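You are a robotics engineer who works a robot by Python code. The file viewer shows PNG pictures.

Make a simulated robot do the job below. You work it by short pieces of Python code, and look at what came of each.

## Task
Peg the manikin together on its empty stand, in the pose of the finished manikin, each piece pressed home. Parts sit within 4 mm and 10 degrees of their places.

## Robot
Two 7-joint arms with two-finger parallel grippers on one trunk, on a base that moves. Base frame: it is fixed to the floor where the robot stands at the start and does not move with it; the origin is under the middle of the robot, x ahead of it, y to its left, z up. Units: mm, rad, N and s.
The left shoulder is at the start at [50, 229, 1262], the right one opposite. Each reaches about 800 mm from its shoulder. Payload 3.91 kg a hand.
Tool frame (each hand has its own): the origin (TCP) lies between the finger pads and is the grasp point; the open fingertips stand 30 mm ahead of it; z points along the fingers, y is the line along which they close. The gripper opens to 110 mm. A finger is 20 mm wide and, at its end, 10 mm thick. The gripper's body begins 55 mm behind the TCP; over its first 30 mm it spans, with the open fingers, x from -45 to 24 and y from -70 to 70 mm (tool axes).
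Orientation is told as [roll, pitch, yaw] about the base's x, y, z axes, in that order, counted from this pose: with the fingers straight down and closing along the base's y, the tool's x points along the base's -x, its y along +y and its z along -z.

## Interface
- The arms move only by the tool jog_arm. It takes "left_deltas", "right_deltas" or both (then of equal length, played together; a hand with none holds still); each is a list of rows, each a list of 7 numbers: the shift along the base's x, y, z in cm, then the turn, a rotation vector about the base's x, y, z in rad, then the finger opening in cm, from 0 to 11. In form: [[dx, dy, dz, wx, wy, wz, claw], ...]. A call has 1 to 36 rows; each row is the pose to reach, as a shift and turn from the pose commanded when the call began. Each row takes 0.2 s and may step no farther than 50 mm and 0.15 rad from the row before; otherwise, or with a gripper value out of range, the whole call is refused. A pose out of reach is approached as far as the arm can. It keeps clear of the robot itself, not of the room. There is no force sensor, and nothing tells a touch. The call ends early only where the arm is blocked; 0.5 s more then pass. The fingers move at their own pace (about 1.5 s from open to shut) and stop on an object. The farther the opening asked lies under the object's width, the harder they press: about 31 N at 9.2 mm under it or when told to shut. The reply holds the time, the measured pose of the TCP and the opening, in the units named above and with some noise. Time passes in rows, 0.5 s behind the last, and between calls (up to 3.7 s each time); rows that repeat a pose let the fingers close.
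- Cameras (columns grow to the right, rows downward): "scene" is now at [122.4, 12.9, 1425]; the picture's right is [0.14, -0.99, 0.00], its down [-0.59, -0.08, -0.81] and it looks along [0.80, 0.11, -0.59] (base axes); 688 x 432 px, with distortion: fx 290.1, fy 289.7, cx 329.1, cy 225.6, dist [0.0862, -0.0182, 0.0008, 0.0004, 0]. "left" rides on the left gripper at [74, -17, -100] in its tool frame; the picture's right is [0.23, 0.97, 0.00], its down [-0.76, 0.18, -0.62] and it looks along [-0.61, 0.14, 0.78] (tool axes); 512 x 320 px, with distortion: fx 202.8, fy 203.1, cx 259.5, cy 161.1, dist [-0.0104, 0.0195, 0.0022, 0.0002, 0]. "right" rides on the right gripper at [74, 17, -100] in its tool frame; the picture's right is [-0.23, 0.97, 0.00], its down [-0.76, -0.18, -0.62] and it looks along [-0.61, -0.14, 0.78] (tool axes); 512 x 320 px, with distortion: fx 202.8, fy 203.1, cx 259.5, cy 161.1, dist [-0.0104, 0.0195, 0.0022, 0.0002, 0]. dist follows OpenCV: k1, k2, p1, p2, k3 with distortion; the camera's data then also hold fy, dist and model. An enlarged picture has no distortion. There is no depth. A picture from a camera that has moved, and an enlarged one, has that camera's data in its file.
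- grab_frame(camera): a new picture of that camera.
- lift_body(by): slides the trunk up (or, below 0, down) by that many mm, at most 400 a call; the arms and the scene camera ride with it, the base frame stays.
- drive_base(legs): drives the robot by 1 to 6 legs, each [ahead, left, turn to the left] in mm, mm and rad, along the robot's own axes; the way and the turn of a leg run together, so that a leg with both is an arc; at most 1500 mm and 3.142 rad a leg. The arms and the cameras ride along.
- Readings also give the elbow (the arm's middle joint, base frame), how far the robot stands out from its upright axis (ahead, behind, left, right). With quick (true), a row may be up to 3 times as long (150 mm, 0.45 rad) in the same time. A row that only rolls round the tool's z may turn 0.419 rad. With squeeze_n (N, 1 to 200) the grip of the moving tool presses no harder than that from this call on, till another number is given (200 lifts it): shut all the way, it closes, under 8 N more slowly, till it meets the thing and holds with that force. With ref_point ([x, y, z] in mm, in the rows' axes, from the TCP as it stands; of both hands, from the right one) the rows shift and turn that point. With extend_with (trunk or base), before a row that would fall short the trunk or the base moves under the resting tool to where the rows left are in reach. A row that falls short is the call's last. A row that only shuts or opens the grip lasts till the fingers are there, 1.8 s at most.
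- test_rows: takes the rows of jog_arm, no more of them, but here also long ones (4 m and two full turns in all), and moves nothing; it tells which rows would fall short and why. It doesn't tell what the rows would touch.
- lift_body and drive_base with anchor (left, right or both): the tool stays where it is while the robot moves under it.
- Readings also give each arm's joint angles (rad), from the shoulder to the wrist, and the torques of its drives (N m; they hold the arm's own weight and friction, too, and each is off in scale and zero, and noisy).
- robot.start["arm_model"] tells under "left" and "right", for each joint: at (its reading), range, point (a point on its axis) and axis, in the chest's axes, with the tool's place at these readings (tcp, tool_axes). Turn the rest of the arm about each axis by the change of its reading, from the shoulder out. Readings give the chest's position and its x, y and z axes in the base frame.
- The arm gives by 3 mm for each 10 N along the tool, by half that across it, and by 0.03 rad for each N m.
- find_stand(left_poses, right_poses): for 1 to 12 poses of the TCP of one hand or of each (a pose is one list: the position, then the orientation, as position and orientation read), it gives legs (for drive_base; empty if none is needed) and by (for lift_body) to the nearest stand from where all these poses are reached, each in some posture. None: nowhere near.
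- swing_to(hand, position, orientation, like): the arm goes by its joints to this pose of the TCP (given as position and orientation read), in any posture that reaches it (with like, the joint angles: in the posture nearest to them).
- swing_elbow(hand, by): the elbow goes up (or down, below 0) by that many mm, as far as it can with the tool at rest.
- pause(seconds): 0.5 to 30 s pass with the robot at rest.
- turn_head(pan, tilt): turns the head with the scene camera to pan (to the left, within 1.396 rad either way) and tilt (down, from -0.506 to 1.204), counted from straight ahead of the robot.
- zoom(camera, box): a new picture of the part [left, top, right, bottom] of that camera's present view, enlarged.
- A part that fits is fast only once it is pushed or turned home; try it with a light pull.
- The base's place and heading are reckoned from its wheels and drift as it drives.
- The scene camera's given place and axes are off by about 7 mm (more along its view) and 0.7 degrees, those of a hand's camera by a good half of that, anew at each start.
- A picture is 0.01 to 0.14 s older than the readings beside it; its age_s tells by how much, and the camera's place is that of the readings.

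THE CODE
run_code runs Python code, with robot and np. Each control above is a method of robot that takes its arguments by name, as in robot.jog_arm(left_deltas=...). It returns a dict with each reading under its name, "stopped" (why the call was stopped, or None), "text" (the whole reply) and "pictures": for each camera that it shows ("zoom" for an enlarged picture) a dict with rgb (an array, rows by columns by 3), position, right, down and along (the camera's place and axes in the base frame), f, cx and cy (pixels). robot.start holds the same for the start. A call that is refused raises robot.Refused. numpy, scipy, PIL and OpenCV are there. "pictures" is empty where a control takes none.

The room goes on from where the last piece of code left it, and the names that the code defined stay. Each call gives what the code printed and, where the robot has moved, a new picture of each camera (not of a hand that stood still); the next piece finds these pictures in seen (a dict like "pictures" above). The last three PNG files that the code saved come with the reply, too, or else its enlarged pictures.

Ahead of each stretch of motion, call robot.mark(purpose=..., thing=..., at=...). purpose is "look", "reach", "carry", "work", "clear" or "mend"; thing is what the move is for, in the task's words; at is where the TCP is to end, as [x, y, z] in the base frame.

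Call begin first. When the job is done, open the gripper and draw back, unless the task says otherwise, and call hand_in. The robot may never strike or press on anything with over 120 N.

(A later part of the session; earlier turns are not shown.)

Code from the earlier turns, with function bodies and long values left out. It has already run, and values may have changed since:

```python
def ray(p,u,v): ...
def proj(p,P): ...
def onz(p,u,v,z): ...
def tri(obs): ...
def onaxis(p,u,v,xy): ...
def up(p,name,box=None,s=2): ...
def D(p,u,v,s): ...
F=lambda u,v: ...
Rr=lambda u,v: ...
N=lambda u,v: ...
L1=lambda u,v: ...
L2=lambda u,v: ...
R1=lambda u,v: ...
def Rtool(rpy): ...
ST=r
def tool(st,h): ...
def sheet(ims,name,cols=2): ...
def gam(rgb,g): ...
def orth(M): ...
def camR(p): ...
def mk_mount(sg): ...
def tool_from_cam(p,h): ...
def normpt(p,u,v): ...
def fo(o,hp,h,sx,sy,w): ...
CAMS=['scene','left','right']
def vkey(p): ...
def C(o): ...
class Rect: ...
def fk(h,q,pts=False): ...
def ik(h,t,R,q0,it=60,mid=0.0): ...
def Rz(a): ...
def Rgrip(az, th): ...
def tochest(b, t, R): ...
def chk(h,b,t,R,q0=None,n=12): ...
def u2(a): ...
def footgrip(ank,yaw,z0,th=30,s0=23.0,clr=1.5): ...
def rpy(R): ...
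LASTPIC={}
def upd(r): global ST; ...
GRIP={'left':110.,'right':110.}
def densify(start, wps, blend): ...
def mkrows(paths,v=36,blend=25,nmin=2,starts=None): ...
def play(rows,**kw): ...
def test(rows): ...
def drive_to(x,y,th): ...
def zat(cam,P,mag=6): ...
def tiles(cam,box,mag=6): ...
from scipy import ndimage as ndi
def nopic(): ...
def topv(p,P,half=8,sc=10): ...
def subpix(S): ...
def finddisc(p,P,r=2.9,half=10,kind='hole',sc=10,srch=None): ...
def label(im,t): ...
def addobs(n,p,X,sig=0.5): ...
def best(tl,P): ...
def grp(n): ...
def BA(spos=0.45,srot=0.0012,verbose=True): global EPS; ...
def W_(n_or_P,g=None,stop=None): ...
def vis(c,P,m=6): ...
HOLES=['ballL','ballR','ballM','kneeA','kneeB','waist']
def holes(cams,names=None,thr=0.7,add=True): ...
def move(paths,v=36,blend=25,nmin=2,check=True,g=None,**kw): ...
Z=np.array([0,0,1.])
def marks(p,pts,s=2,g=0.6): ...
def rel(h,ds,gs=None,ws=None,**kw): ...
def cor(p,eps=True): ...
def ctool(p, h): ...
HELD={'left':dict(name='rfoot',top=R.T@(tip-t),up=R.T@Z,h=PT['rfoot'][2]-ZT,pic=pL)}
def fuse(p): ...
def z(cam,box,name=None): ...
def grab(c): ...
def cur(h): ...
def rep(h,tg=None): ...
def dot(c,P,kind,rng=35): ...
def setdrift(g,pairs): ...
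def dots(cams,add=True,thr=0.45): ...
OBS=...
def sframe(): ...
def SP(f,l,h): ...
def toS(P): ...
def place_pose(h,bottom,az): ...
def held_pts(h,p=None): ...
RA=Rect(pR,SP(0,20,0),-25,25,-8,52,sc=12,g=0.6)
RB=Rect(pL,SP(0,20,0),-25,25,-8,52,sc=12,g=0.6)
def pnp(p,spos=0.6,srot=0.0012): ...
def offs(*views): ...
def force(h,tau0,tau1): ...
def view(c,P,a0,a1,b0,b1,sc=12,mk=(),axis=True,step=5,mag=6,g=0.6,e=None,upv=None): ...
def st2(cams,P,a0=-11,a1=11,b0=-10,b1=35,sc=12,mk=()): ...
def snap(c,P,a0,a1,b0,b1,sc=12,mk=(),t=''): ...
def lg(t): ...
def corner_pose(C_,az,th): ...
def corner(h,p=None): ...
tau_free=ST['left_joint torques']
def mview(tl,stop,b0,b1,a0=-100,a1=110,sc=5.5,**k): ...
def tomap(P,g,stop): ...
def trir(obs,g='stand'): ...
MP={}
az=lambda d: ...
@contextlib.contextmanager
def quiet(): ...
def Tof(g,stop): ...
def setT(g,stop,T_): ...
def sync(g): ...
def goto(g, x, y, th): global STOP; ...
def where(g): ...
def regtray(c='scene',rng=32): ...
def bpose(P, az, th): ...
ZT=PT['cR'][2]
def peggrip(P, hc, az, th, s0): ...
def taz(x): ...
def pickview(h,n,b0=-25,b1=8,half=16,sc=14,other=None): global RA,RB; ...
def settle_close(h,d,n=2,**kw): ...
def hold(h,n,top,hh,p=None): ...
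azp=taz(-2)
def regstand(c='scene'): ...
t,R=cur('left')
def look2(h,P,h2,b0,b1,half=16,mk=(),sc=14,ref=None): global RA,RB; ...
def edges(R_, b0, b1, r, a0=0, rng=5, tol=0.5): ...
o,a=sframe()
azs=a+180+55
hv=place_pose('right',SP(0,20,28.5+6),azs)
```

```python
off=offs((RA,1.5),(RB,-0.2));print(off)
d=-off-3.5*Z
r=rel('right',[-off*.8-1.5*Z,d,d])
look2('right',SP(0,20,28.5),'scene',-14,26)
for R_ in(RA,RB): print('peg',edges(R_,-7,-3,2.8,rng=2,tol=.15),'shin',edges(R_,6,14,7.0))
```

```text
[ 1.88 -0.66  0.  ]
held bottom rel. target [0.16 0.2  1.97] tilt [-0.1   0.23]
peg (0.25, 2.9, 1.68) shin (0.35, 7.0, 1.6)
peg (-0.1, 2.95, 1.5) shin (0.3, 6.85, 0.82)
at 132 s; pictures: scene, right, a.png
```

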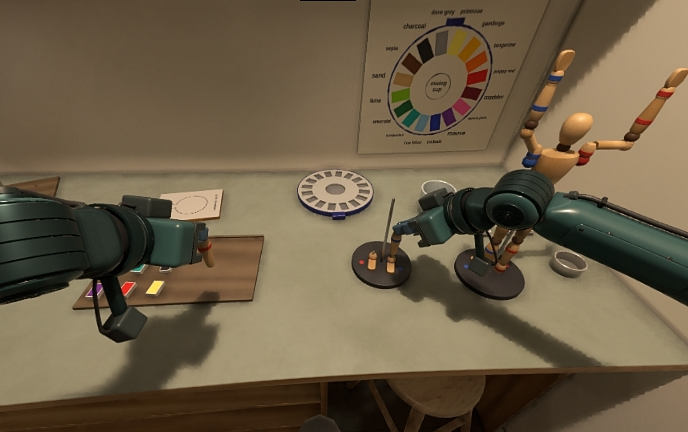

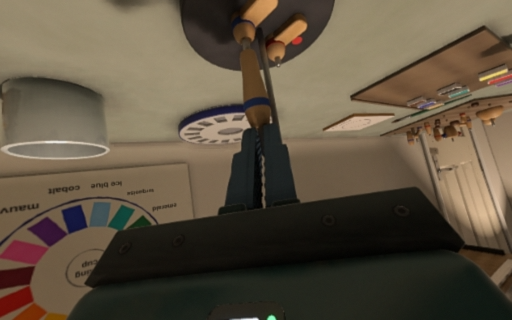

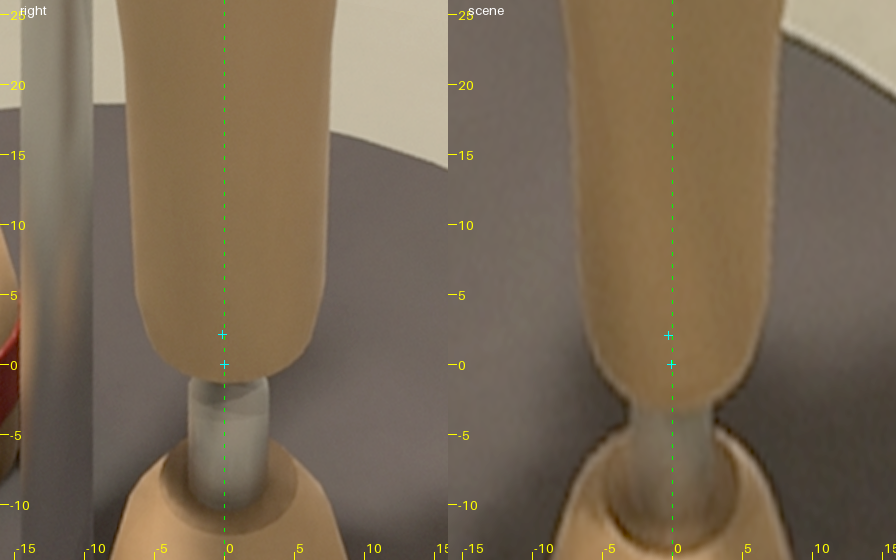

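```python
def press(h,travel,over=6.5,off=(0,0,0),thing='',hold=1):
    global tau_free,OVER
    tau_free=ST[h+'_joint torques'];off=np.array(off,float);OVER=over
    robot.mark(purpose='work',thing=thing+' pressed home',at=(cur(h)[0]-travel*Z-off).tolist())
    tot=travel+over;n=int(np.ceil(tot/2.8));ks=[0.8]+list(np.linspace(0.8,tot,n+1)[1:])+[tot]*hold
    rel(h,[-off-k*Z for k in ks]);print('pressed F',force(h,tau_free,ST[h+'_joint torques']))
def pull(h,up=2.5,thing=''):
    global UP
    UP=up;robot.mark(purpose='work',thing='light pull on the '+thing,at=(cur(h)[0]+1*Z).tolist())
    k=OVER+up;rel(h,[.4*k*Z,.8*k*Z,k*Z,k*Z]);print('pulled F',force(h,tau_free,ST[h+'_joint torques']))
def shot(cams,P,b0,b1,half=14,sc=11,t='',mk=()):
    out=[]
    for c in cams:
        grab(c)
        with quiet(): dots([c])
        pnp(LASTPIC[c]);out.append(label(view(c,P,-half,half,b0,b1,sc=sc,mk=mk).im,'                 '+t))
    for h in HELD:
        if h in cams: print(t,h,'held top, bottom in stand frame',*[toS(x) for x in held_pts(h)])
    return out
press('right',10,6.5,offs((RA,0.1),(RB,0.35)),'blue shin')
ims=shot(['right','scene'],SP(0,20,0),5,75,t='pressed',sc=10);sheet(ims,'a.png')
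```

```text
pressed F [ 0.52 -3.22  8.02]
pressed right held top, bottom in stand frame [  0.74  20.01 104.64] [ 0.12 19.94 19.34]
at 133 s; pictures: scene, right, a.png
```

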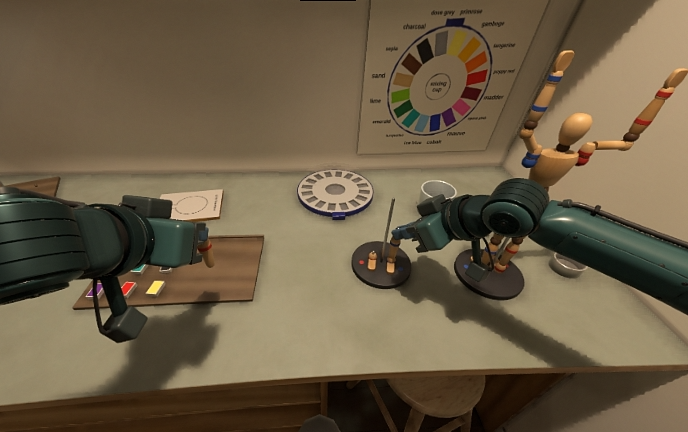

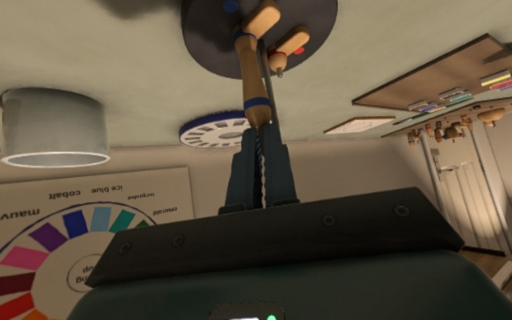

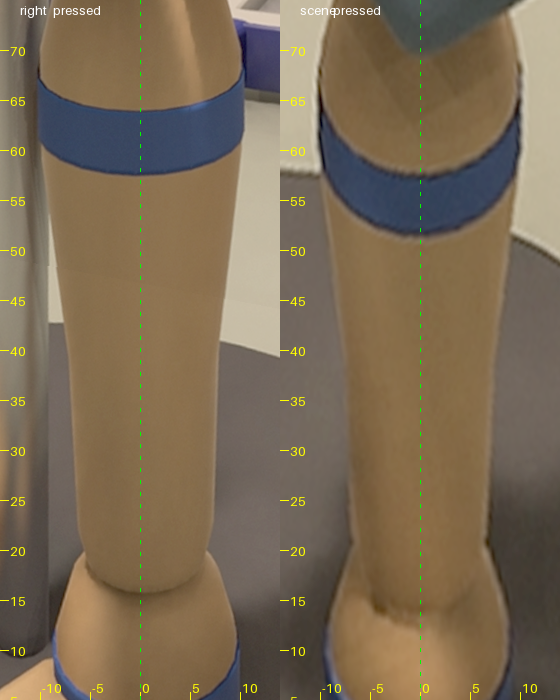

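```python
pull('right',2.0,'blue shin')
ims+=shot(['right','scene'],SP(0,20,0),5,75,t='pulled',sc=10);sheet([ims[0],ims[2],ims[1],ims[3]],'a.png',cols=4)
```

```text
pulled F [-0.41 -1.96 -2.2 ]
pulled right held top, bottom in stand frame [ -0.39  19.11 104.16] [-0.07 19.45 18.86]
at 134 s; pictures: scene, a.png
```

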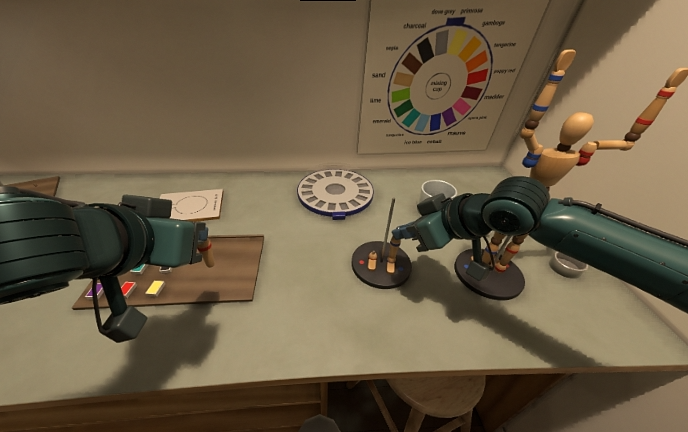

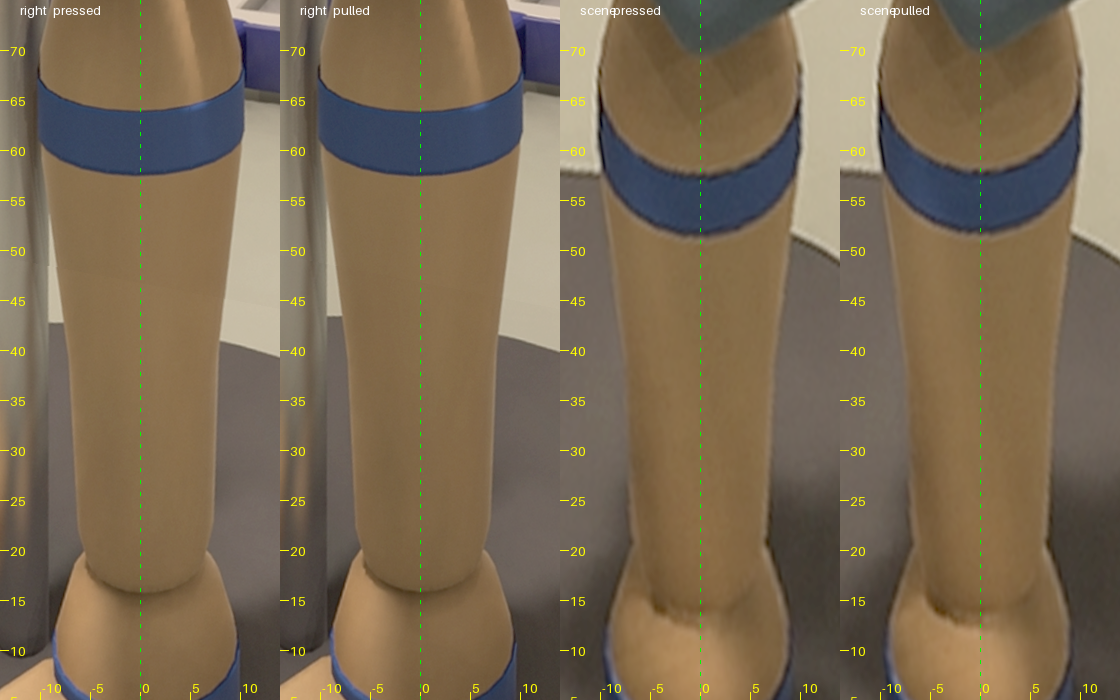

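```python
rel('right',[1.8*Z,1.8*Z]);print('pulled F',force('right',tau_free,ST['right_joint torques']))
ims=ims[:2]+shot(['right','scene'],SP(0,20,0),5,75,t='pulled',sc=10);sheet([ims[0],ims[2],ims[1],ims[3]],'a.png',cols=4)
```

```text
pulled F [ 1.57 -1.27 -4.8 ]
pulled right held top, bottom in stand frame [ -0.23  19.62 104.35] [ 0.26 20.1  19.06]
at 135 s; pictures: scene, a.png
```

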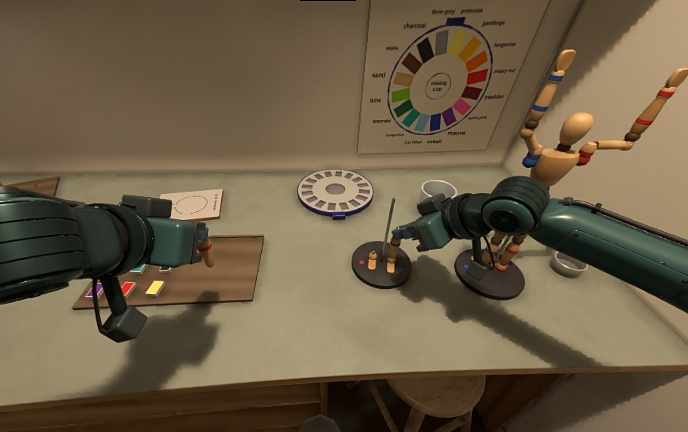

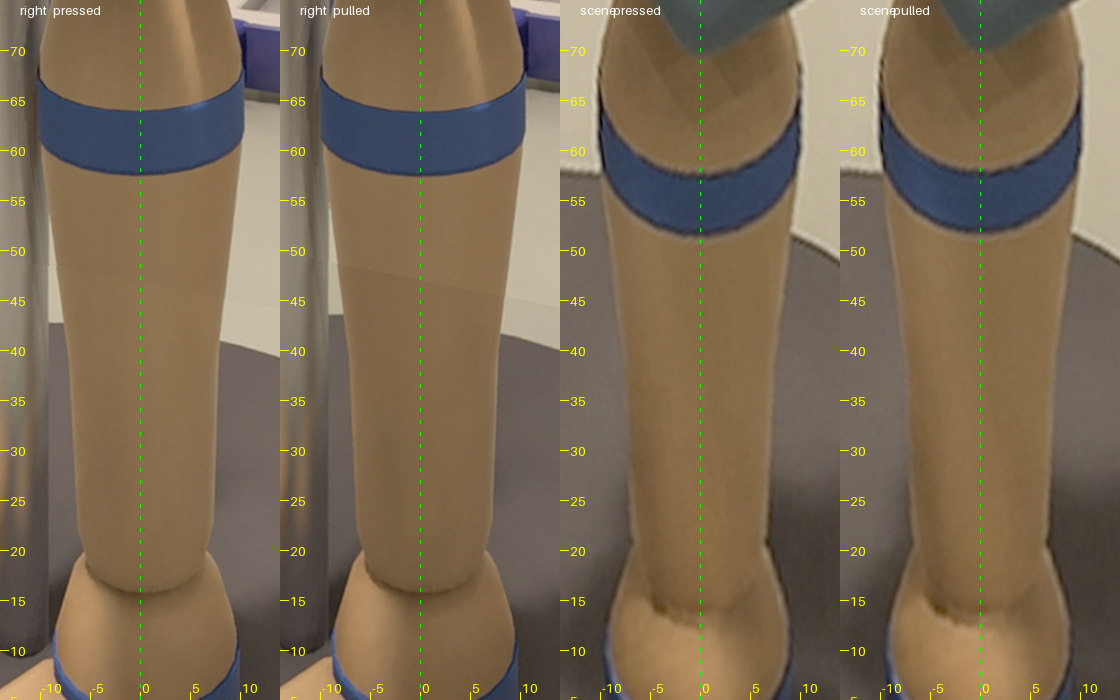

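```python
def letgo(h,down,w,thing,at):
    robot.mark(purpose='clear',thing=thing,at=list(map(float,at)))
    rel(h,[-down*Z,-down*Z],gs=[0,w]);HELD.pop(h)
cR=bpose([400,-200,990],10,35)
letgo('right',3.8,15,'blue shin',cR[0])
t,R=cur('right');azr=azs
r=move({'right':[(t+18*Z-28*u2(azr),R),cR]},v=34,blend=20)
azs=a+180-55
hv=place_pose('left',SP(0,-20,28.5+6),azs)
robot.mark(purpose='carry',thing='red shin onto the red foot',at=(hv[0]-14*Z).tolist())
r=move({'left':[(hv[0]+22*Z-35*u2(azs),hv[1]),hv]},v=32)
look2('left',SP(0,-20,28.5),'scene',-14,30)
for R_ in(RA,RB): print('peg',edges(R_,-7,-3,2.8,rng=2,tol=.15),'shin',edges(R_,11,20,7.1))
```

```text
right t [674.56 -27.59 993.16] rpy [ -0.23 -35.27   3.26] w 15.1 q [ 1.1   1.09 -1.03  2.45  0.97 -1.52  1.07] | read-cam [ 0.07 -0.42 -0.13] | err [-1.46 -0.46  3.16] [-0.18 -0.28 -0.17] deg
left t [834.46  72.77 937.76] rpy [ -0.06 -49.77 -74.32] w 4.4 q [ 1.18  0.3  -1.28  1.44  1.3  -0.82 -0.16] | read-cam [-1.12 -0.13  0.28] | err [ 0.14 -0.13  0.9 ] [0.24 0.04 0.03] deg
held bottom rel. target [-0.63  0.61  6.17] tilt [ 0.06 -0.27]
peg (0.15, 2.85, 1.4) shin (-0.3, 7.05, 1.57)
peg (-0.15, 2.9, 1.51) shin (0.25, 6.8, 0.6)
at 141 s; pictures: scene, right, left, a.png
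```

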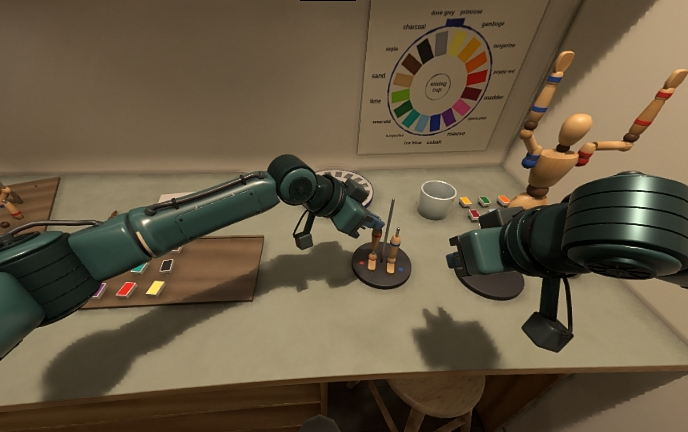

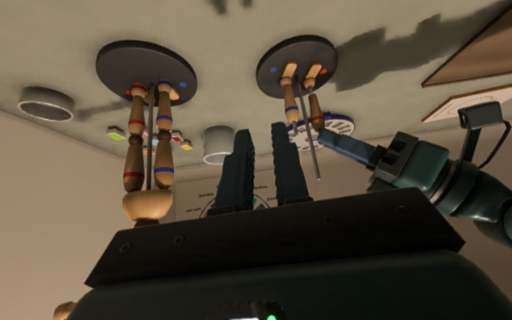

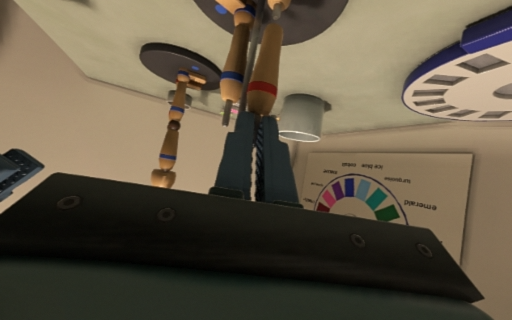

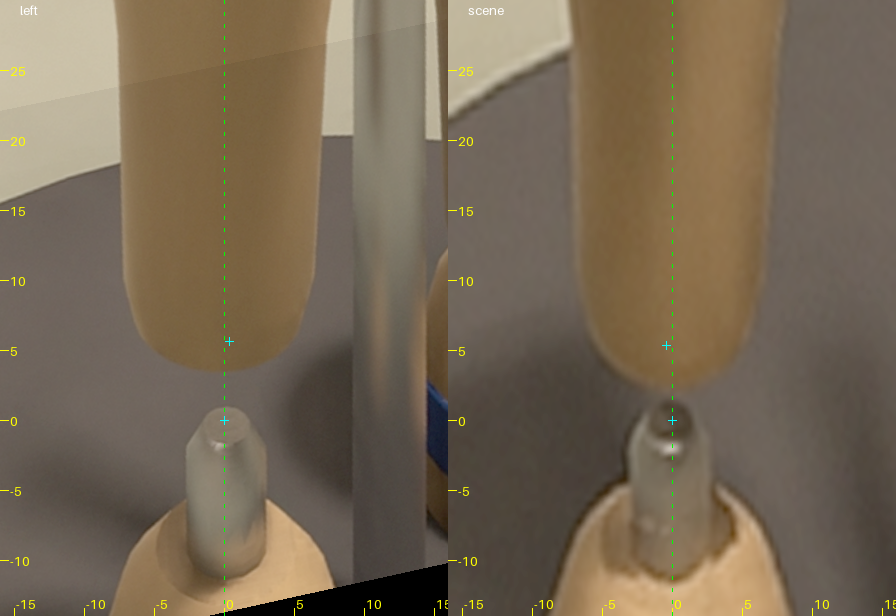

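```python
press('left',15.5,6.0,offs((RA,-0.45),(RB,0.2)),'red shin')
ims=shot(['left','scene'],SP(0,-20,0),5,75,t='pressed',sc=10)
Fp=force('left',tau_free,ST['left_joint torques'])
sheet(ims,'a.png')
```

```text
pressed F [-1.71  3.72 11.25]
pressed left held top, bottom in stand frame [  1.01 -20.02 102.6 ] [  0.51 -19.4   17.3 ]
at 144 s; pictures: scene, left, a.png
```

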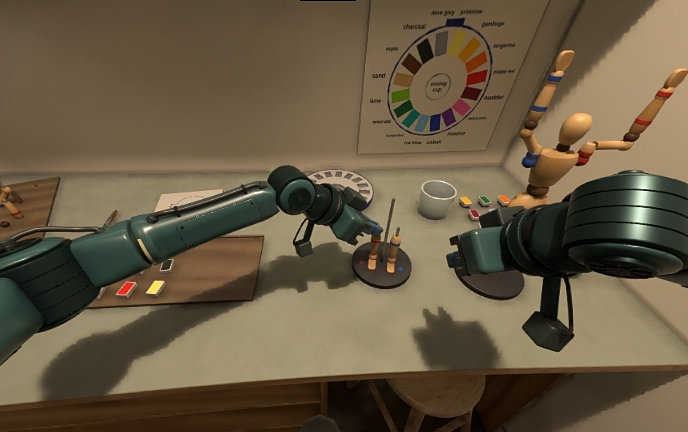

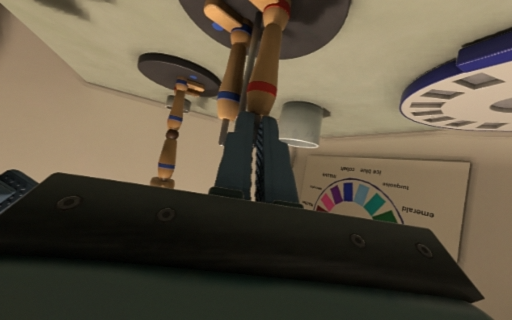

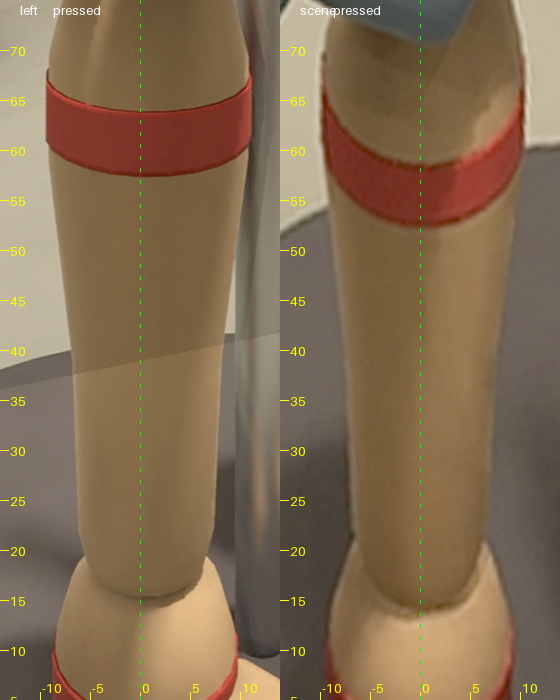

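```python
pull('left',3.0,'red shin')
ims+=shot(['left','scene'],SP(0,-20,0),5,75,t='pulled',sc=10);sheet([ims[0],ims[2],ims[1],ims[3]],'a.png',cols=4)
```

```text
pulled F [-1.57  4.03 -4.69]
pulled left held top, bottom in stand frame [  0.35 -19.73 102.76] [  0.93 -20.06  17.46]
at 145 s; pictures: scene, a.png
```

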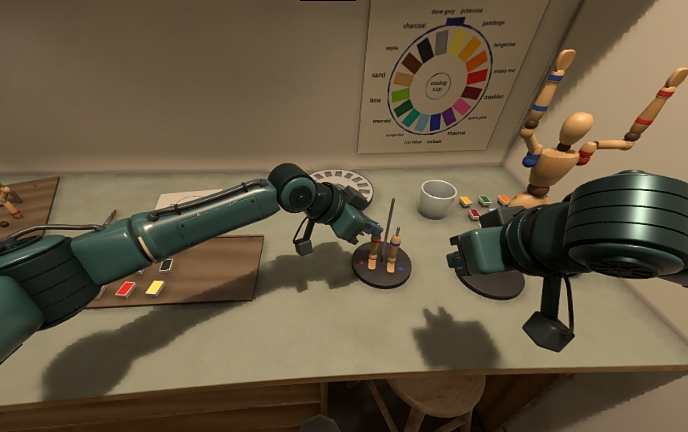

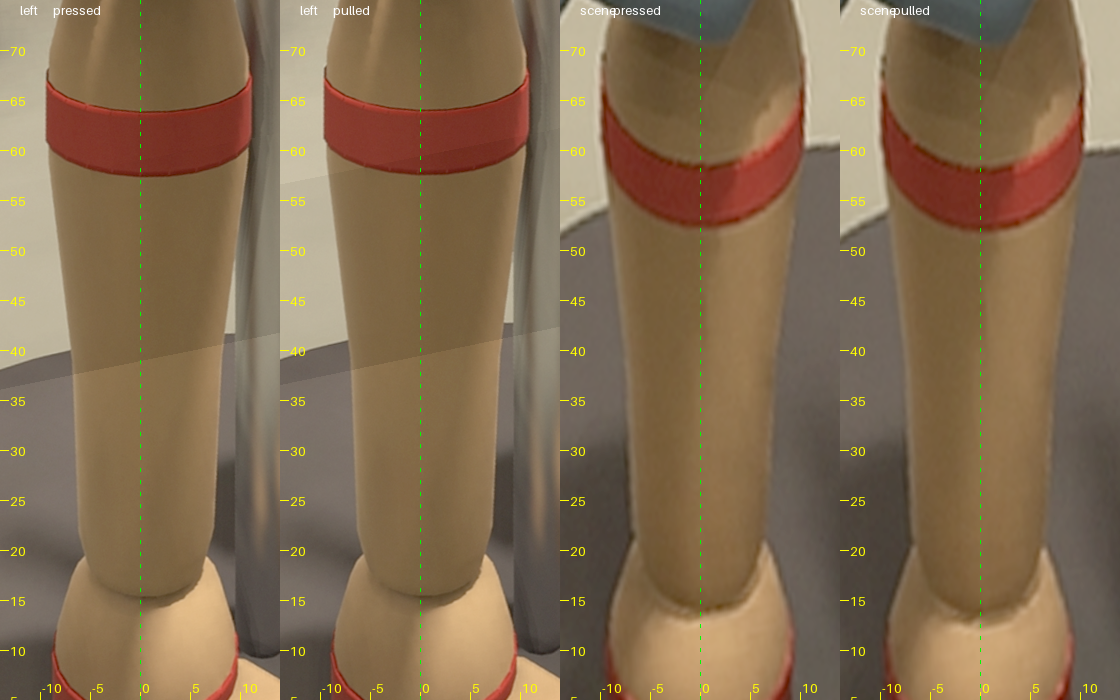

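```python
cL=bpose([400,200,990],-15,30)
letgo('left',3.0,15,'red shin',cL[0])
t,R=cur('left')
r=move({'left':[(t+18*Z-28*u2(azs),R),cL]},v=34,blend=20,g={'left':15})
ims=[]
for c in CAMS:
    grab(c)
    with quiet(): dots([c])
    pnp(LASTPIC[c])
    for l in(20,-20):
        R_=view(c,SP(0,l,104.5),-7,7,-26,6,sc=14,mk=[SP(0,l,104.5)]);ims.append(R_.im);print(c,l,R_.e[:2],edges(R_,-16,-5,2.8,rng=2.5,tol=.15))
sheet(ims,'a.png',cols=6)
```

```text
left t [722.39 370.54 989.08] rpy [  0.05 -29.86 -21.69] w 14.9 q [ 1.25  1.1  -1.17  2.39  1.12 -1.46  0.98] | read-cam [-0.38 -2.07 -0.75] | err [-0.32  0.4  -0.92] [0.09 0.11 0.03] deg
scene 20 [-0.42 -0.91] (-0.0, 2.85, 2.24)
scene -20 [-0.34 -0.94] (-0.0, 2.8, 2.04)
left 20 [-0.88 -0.47] (-0.05, 2.85, 1.49)
left -20 [-0.84 -0.54] (-0.0, 2.8, 0.84)
right 20 [ 0.11 -0.99] (0.25, 2.9, 2.1)
right -20 [ 0.23 -0.97] (0.05, 2.75, 1.81)
at 149 s; pictures: scene, left, a.png
```

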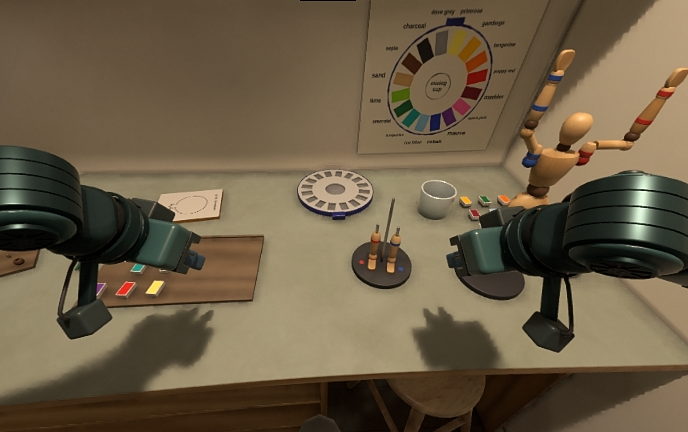

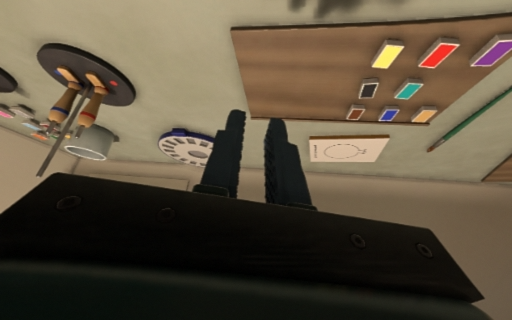

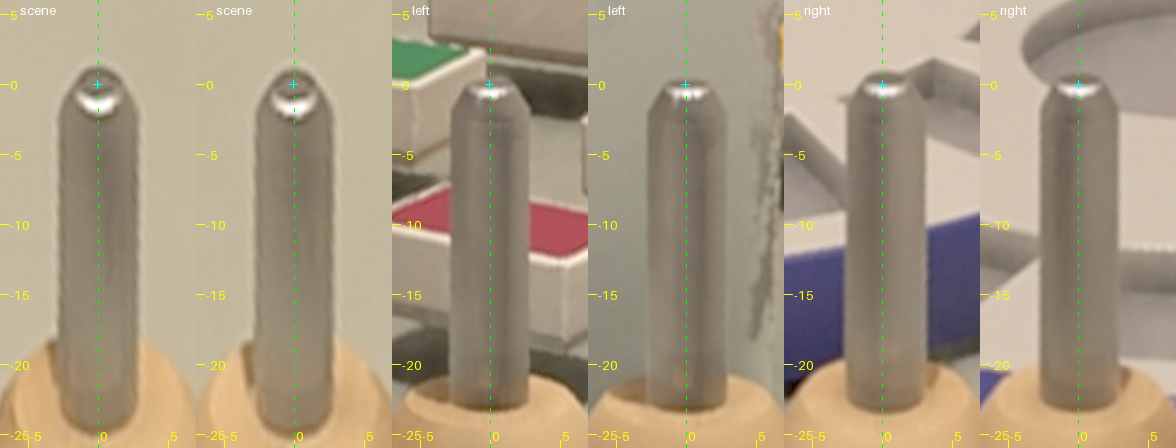

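```python
robot.mark(purpose='reach',thing='knee balls on the tray',at=[1090,1080,840])
goto('tray',405,1080,-0.022)
regtray()
def ballgrip(Pc,az,th,d,w):
    R=Rgrip(az,th);return np.array(Pc)-R@[9.7-w,0,30-d],R
# sizes of all the balls
ims=[]
for n,r_,hh in(('kneeA',9,7.7),('kneeB',9,7.7),('ballM',7.7,5.9),('ballL',7.7,5.9),('ballR',7.7,5.9),('waist',14.5,9.7)):
    Pc=W_(n)-hh*Z;v=Pc-cor(LASTPIC['scene'])['position'];e=np.cross(v,Z);upv=np.cross(e,v);upv/=np.linalg.norm(upv)
    R_=view('scene',Pc,-16,16,-16,16,sc=7,e=e,upv=upv);ims.append(label(R_.im,'               '+n));print(n,edges(R_,-1.2,1.2,r_,rng=2,tol=1.2))
sheet(ims,'a.png',cols=6)
```

```text
base [421.0, 1059.6, -0.076] dt 7.800000000000011
drift [ 16.65 -40.  ] -3.3421650052735323
{'ballL': [-0.0, -0.0], 'ballR': [0.0, 0.0], 'ballM': [-0.0, 0.0], 'kneeA': [0.1, -0.0], 'kneeB': [-0.1, 0.1], 'waist': [-0.1, -0.1]} robot in map [ 400.76 1063.57   -0.02]
kneeA (0.05, 8.9, 1.59)
code78:18: RuntimeWarning: invalid value encountered in sqrt
  G=np.sqrt(ndi.uniform_filter1d(G,max(1,int(R_.sc*.5)),axis=0));xs=R_.a0+np.arange(G.shape[1])/R_.sc
kneeB (-0.05, 8.9, 0.95)
ballM (0.05, 7.45, 1.69)
ballL (0.05, 7.45, 1.14)
ballR (-0.05, 7.6, 2.08)
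waist (0.1, 14.2, 0.95)
at 156 s; pictures: scene, right, left, a.png
```

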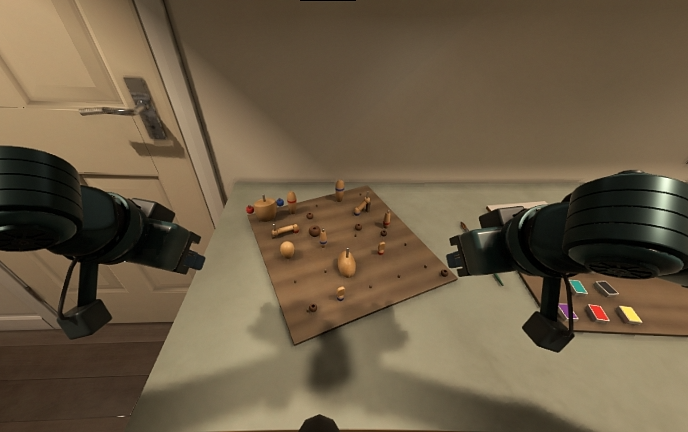

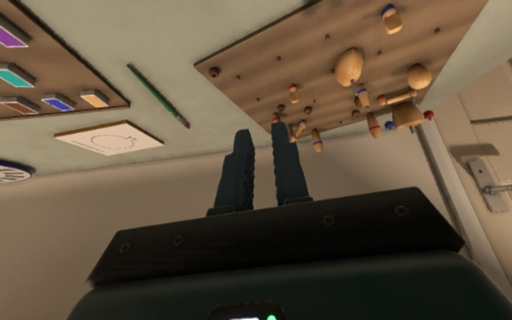

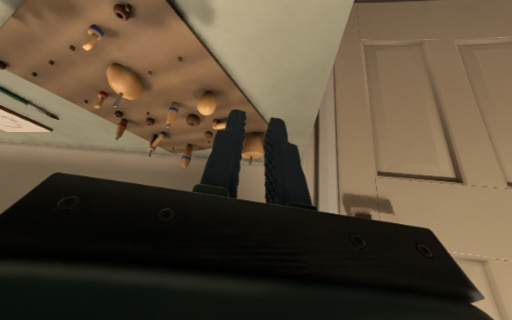

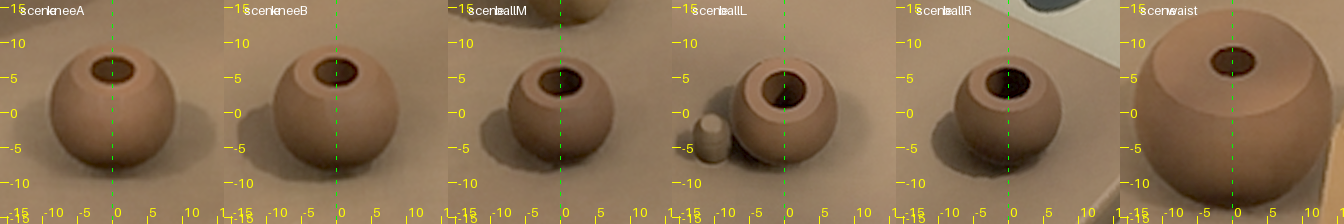

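```python
import warnings;warnings.filterwarnings('ignore')
def ballview(h,n,hh,half=17):
    with quiet(): holes([h],[k for k in HOLES if k!=n])
    pnp(LASTPIC[h]);P=W_(n);p=zat(h,P);X,s,im=finddisc(p,P,r=3.0,half=12);t,R=ctool(LASTPIC[h],h);w=ST[h+'_width']/2+0.7
    print('hole off map',X-P,round(float(s),2),'centre in tool',R.T@(X-hh*Z-t),'corner above tray',corner(h)[2]-ZT)
    R_=view(h,X-hh*Z,-half,half,-16,18,sc=12,mk=[X,X-hh*Z]+[t+R@[x,y,30] for x in(-9.7,9.7) for y in(-w,w)])
    sheet([R_.im,im],'a.png');return X
azp=taz(-18);g=ballgrip(W_('kneeA')-7.6*Z,azp,30,3.6,5.3)
robot.mark(purpose='reach',thing='knee ball',at=g[0].tolist())
r=move({'left':[(g[0]+85*Z-25*u2(azp),g[1]),(g[0]+40*Z,g[1]),(g[0]+5*Z,g[1])]},v=34,blend=35,g={'left':28})
X=ballview('left','kneeA',7.6)
```

```text
left t [1116.37 1048.24  844.68] rpy [ -0.18 -30.12 -21.32] w 28.4 q [ 1.23  0.03 -1.27  0.66  0.96 -0.97  0.36] | read-cam [-1.93 -1.48  0.63] | err [-1.   -2.82  0.97] [-0.19 -0.06 -0.07] deg
hole off map [-0.04  0.03  0.  ] 0.79 centre in tool [ 7.46  2.91 31.64] corner above tray 7.87690591618059
at 160 s; pictures: scene, left, a.png
```

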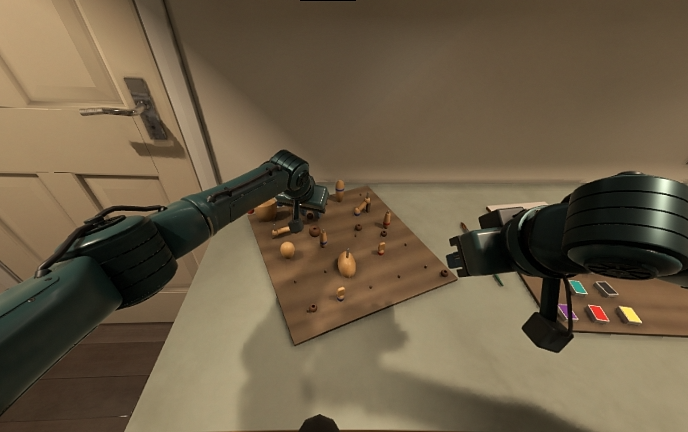

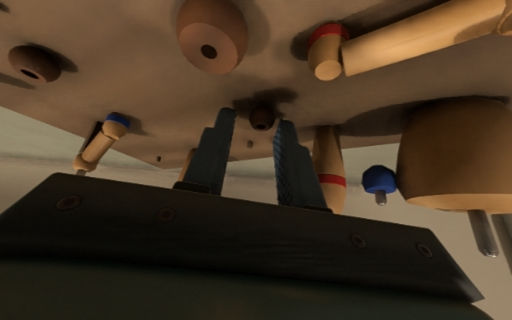

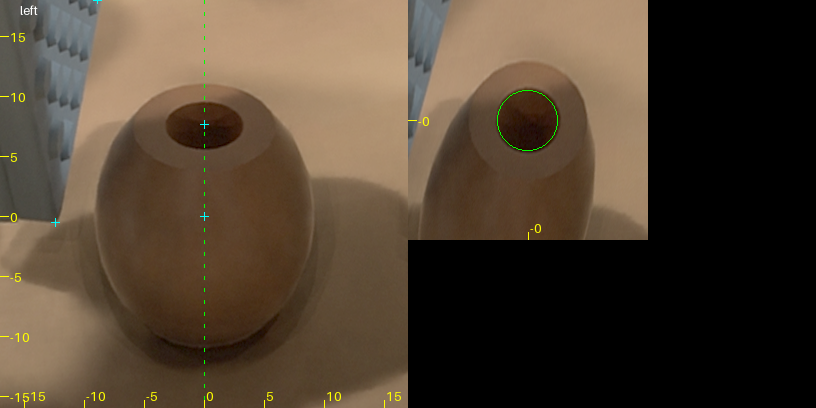

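```python
def ballclose(h,X,hh,d,w):
    t,R=ctool(LASTPIC[h],h);dd=(X-hh*Z)-(t+R@[9.7-w,0,30-d]);g0=GRIP[h];lat=dd*[1,1,0]
    rel(h,[lat*.8+dd[2]*.3*Z,dd,dd,dd,dd],gs=[g0]*4+[0]);rep(h)
ballclose('left',X,7.6,3.6,5.3)
X2=ballview('left','kneeA',7.6)
```

```text
left t [1118.19 1052.48  838.92] rpy [ -0.04 -30.18 -21.32] w 17.4 q [ 1.23  0.03 -1.26  0.64  0.96 -0.96  0.34] | read-cam [-0.98 -0.36  0.36]
hole off map [0.96 0.86 0.  ] 0.62 centre in tool [ 3.82 -0.18 26.61] corner above tray 1.6839235376584156
at 162 s; pictures: scene, left, a.png
```

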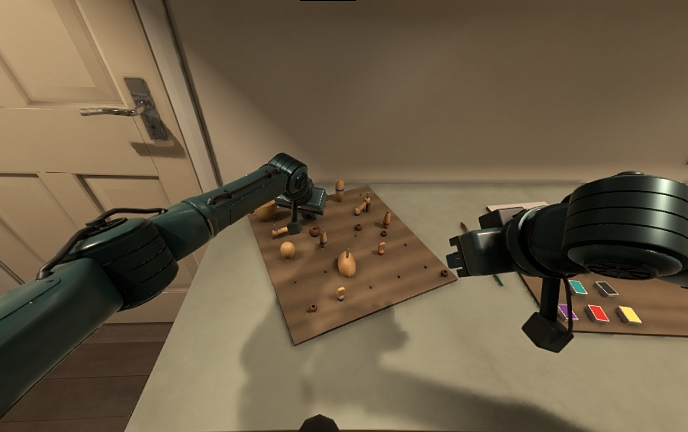

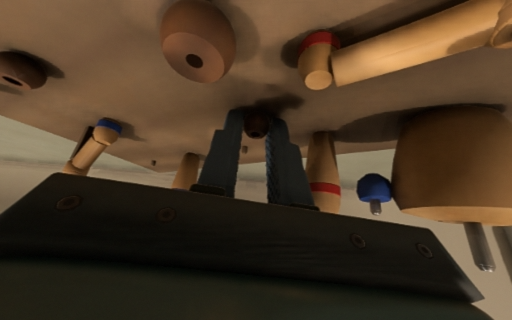

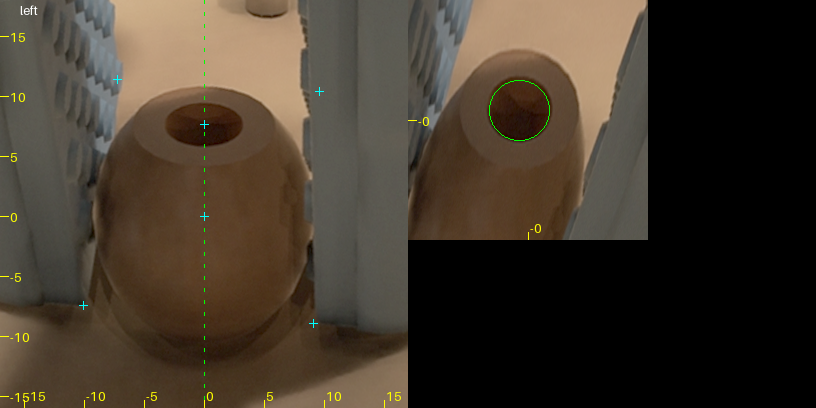

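```python
hold('left','kneeA',X2-0.3*u2(azp),15.0);HOLES.remove('kneeA')
t,R=cur('left');tr,Rr_=cur('right')
azp=taz(12);g=ballgrip(W_('kneeB')-7.6*Z,azp,17,3.6,8)
robot.mark(purpose='reach',thing='second knee ball; the first is lifted away',at=g[0].tolist())
r=move({'left':[(t+90*Z,R),bpose([400,200,990],-15,30)],
        'right':[(tr+30*u2(azp),Rr_),(g[0]+90*Z-25*u2(azp),g[1]),(g[0]+40*Z,g[1]),(g[0]+5*Z,g[1])]},v=34,blend=35,g={'right':28})
X=ballview('right','kneeB',7.6)
```

```text
held kneeA [ 0.26 -0.18 19.88] [-0.5  -0.   -0.86]
left t [ 832.09 1229.14  988.74] rpy [ -0.24 -29.7  -19.21] w 17.4 q [ 1.24  1.11 -1.15  2.41  1.13 -1.47  0.99] | read-cam [-0.38 -0.48  0.11] | err [-2.94  0.39 -1.26] [-0.1   0.35  0.03] deg
right t [1070.44  928.3   843.8 ] rpy [  0.01 -17.14   8.59] w 28.4 q [ 1.23  0.12 -1.22  0.77  1.   -1.26  0.39] | read-cam [ 0.11  1.   -0.2 ] | err [ 1.65  0.58 -0.39] [ 0.03 -0.13 -0.06] deg
hole off map [0.06 0.27 0.  ] 0.78 centre in tool [ 4.15 -0.53 29.82] corner above tray 5.630805267289702
at 166 s; pictures: scene, right, left, a.png
```

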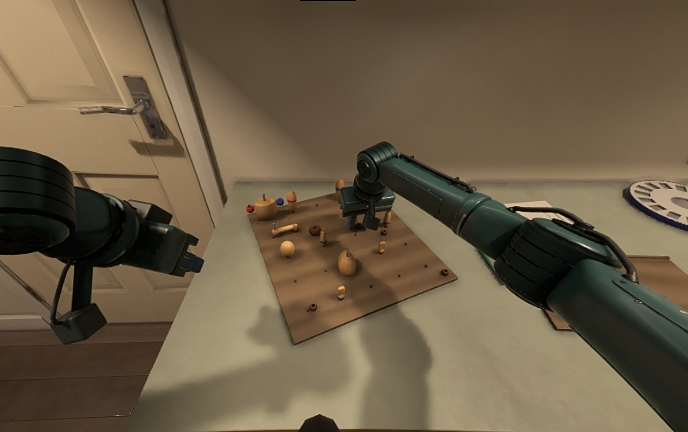

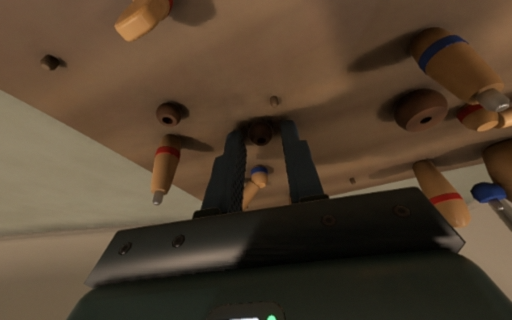

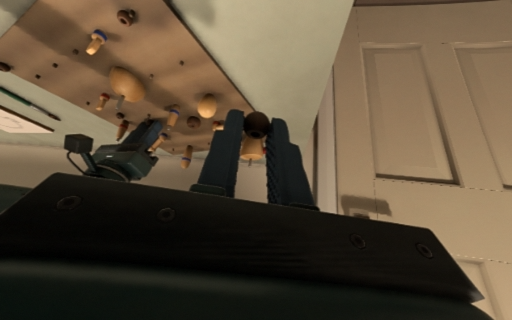

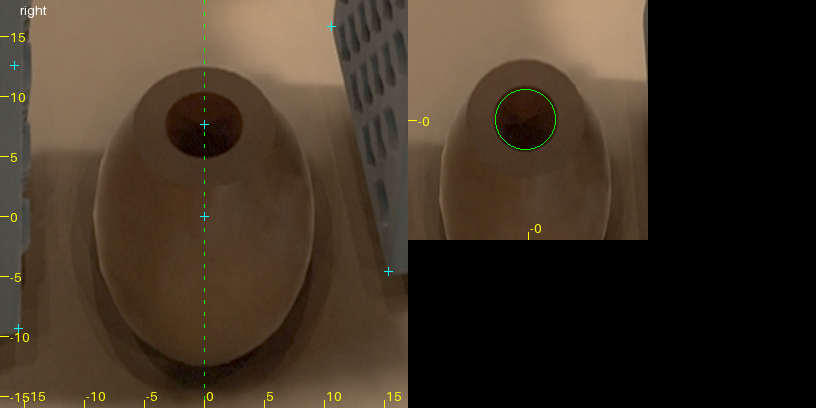

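```python
ballclose('right',X,7.6,3.6,8)
X2=ballview('right','kneeB',7.6)
```

```text
right t [1067.79  925.91  839.87] rpy [ -0.   -17.09   8.58] w 17.0 q [ 1.22  0.13 -1.22  0.79  1.   -1.26  0.39] | read-cam [ 0.02  0.78 -0.34]
hole off map [ 2.9  -0.72  0.  ] 0.79 centre in tool [-1.59 -0.12 27.95] corner above tray 2.1573405675163713
at 167 s; pictures: scene, right, a.png
```

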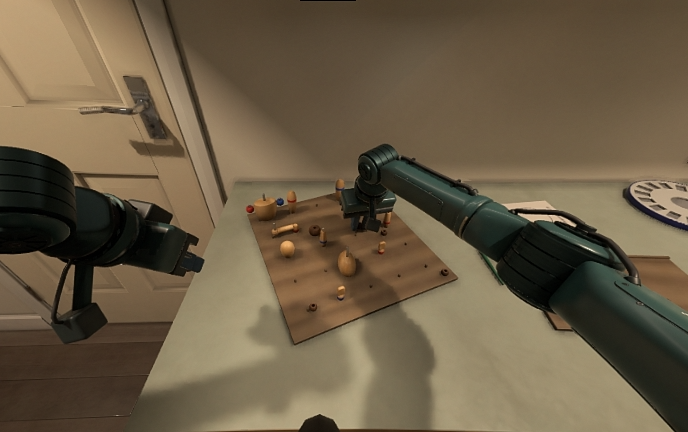

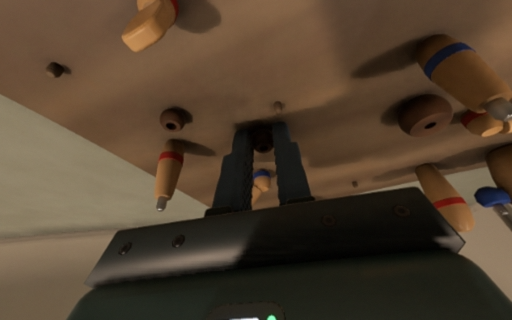

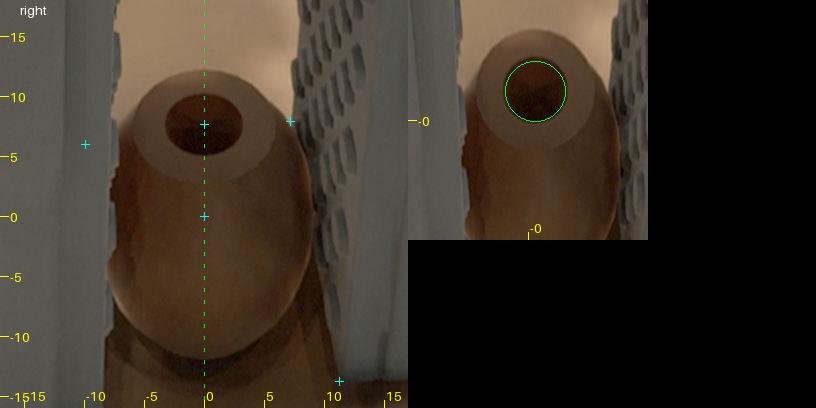

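```python
hold('right','kneeB',X2,15.0);HOLES.remove('kneeB')
t,R=cur('right')
robot.mark(purpose='carry',thing='knee balls to the stand',at=[690,0,1000])
r=move({'right':[(t+95*Z,R),bpose([400,-190,1000],15,17)]},v=34,blend=40)
goto('stand',335,200,-0.05)
regstand();nopic()
```

```text
held kneeB [-3.82 -0.11 20.68] [-0.29  0.   -0.96]
right t [804.36 839.98 999.67] rpy [  0.21 -17.1   10.45] w 17.0 q [ 1.2   0.94 -1.01  2.25  1.31 -1.74  0.93] | read-cam [-1.72  1.85 -0.13] | err [-1.06  0.1  -0.33] [ 0.21 -0.06 -0.14] deg
base [274.0, 194.5, -0.189] dt 7.899999999999977
drift [-52.24 -40.98] -4.393385574090624
dot gap 84.0182445154058 robot in map [314.46 193.62  -0.11]
at 178 s; pictures: scene, right, left, dummy.png
```

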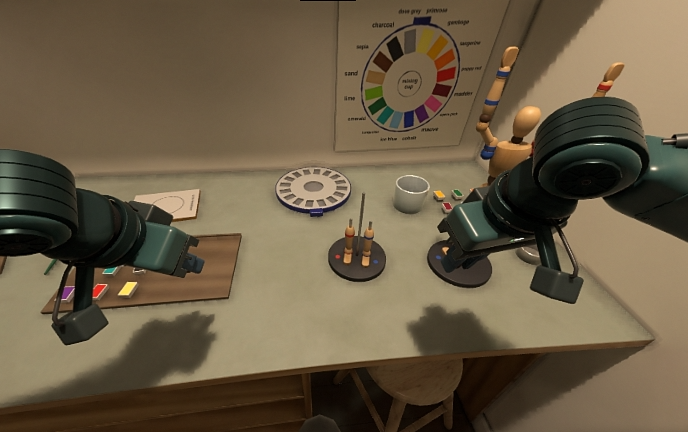

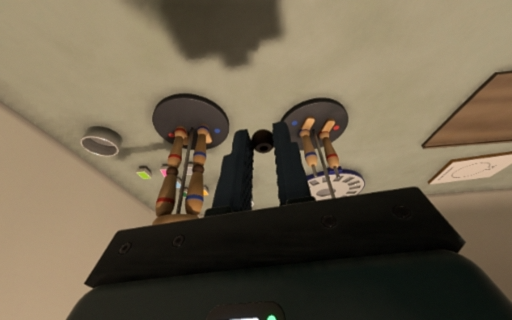

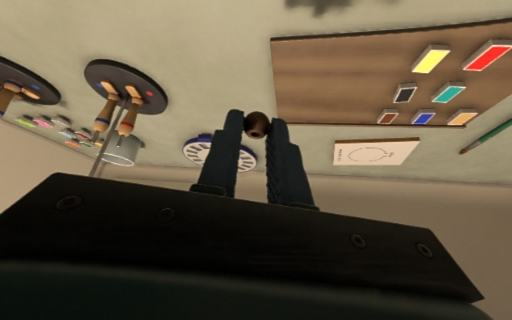

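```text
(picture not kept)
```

```python
o,a=sframe();azs=a+180+57
hv=place_pose('right',SP(0,20,104.6+5),azs)
b=(*ST['robot x, y, heading'],ST['chest position'][2]);Q={h:np.array(ST[h+'_joint angles']) for h in('left','right')}
chk('right',b,*hv);print('model blue elbow',W_(MP['elB'],'stand'))
robot.mark(purpose='carry',thing='knee ball onto the blue shin',at=(hv[0]-27*Z).tolist())
r=move({'right':[(hv[0]+18*Z-32*u2(azs),hv[1]),hv]},v=30)
def fmarks(h):
    t,R=ctool(LASTPIC[h],h);w=ST[h+'_width']/2+0.7;return [t+R@[x,y,30] for x in(-9.7,9.7) for y in(-w,w)]
def look3(h,P,h2,b0,b1,half=20,sc=13,mk=()):
    global RA,RB
    for c in(h,h2):
        grab(c)
        with quiet(): dots([c])
        pnp(LASTPIC[c]);print(c,'dots used',len({o[0] for o in OBS if vkey(o[1])==vkey(LASTPIC[c])}))
    tp,bt=held_pts(h);print('held bottom rel. target',bt-P,'tilt',np.degrees((tp-bt)[:2]/HELD[h]['h']))
    RA,RB=[view(c,P,-half,half,b0,b1,sc=sc,mk=[P,tp,bt]+fmarks(h)+list(mk)) for c in(h,h2)]
    sheet([RA.im,RB.im],'a.png');return bt-P
look3('right',SP(0,20,104.6),'scene',-24,30)
for R_ in(RA,RB): print('peg',edges(R_,-18,-10,2.8,rng=2,tol=.15))
```

```text
right err 0.0 0.000 q [ 1.41  0.52 -1.35  1.47  1.39 -1.4   0.1 ] margin 0.61 sh-wr 479 elbow [ 526. -225. 1102.] wrist [ 759.  -39. 1136.]
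model blue elbow [ 773.5  -135.83 1124.37]
right t [805.75  -4.86 954.14] rpy [  0.05 -16.96  36.7 ] w 17.0 q [ 1.27  0.47 -1.13  1.46  1.24 -1.53  0.06] | read-cam [-1.5  -0.88  0.11] | err [ 1.54  0.47 -0.1 ] [-0.05  0.13 -0.04] deg
right dots used 2
scene dots used 2
held bottom rel. target [1.15 0.29 4.4 ] tilt [0.15 0.08]
peg (0.05, 2.85, 1.79)
peg (0.05, 2.8, 2.29)
at 181 s; pictures: scene, right, a.png
```

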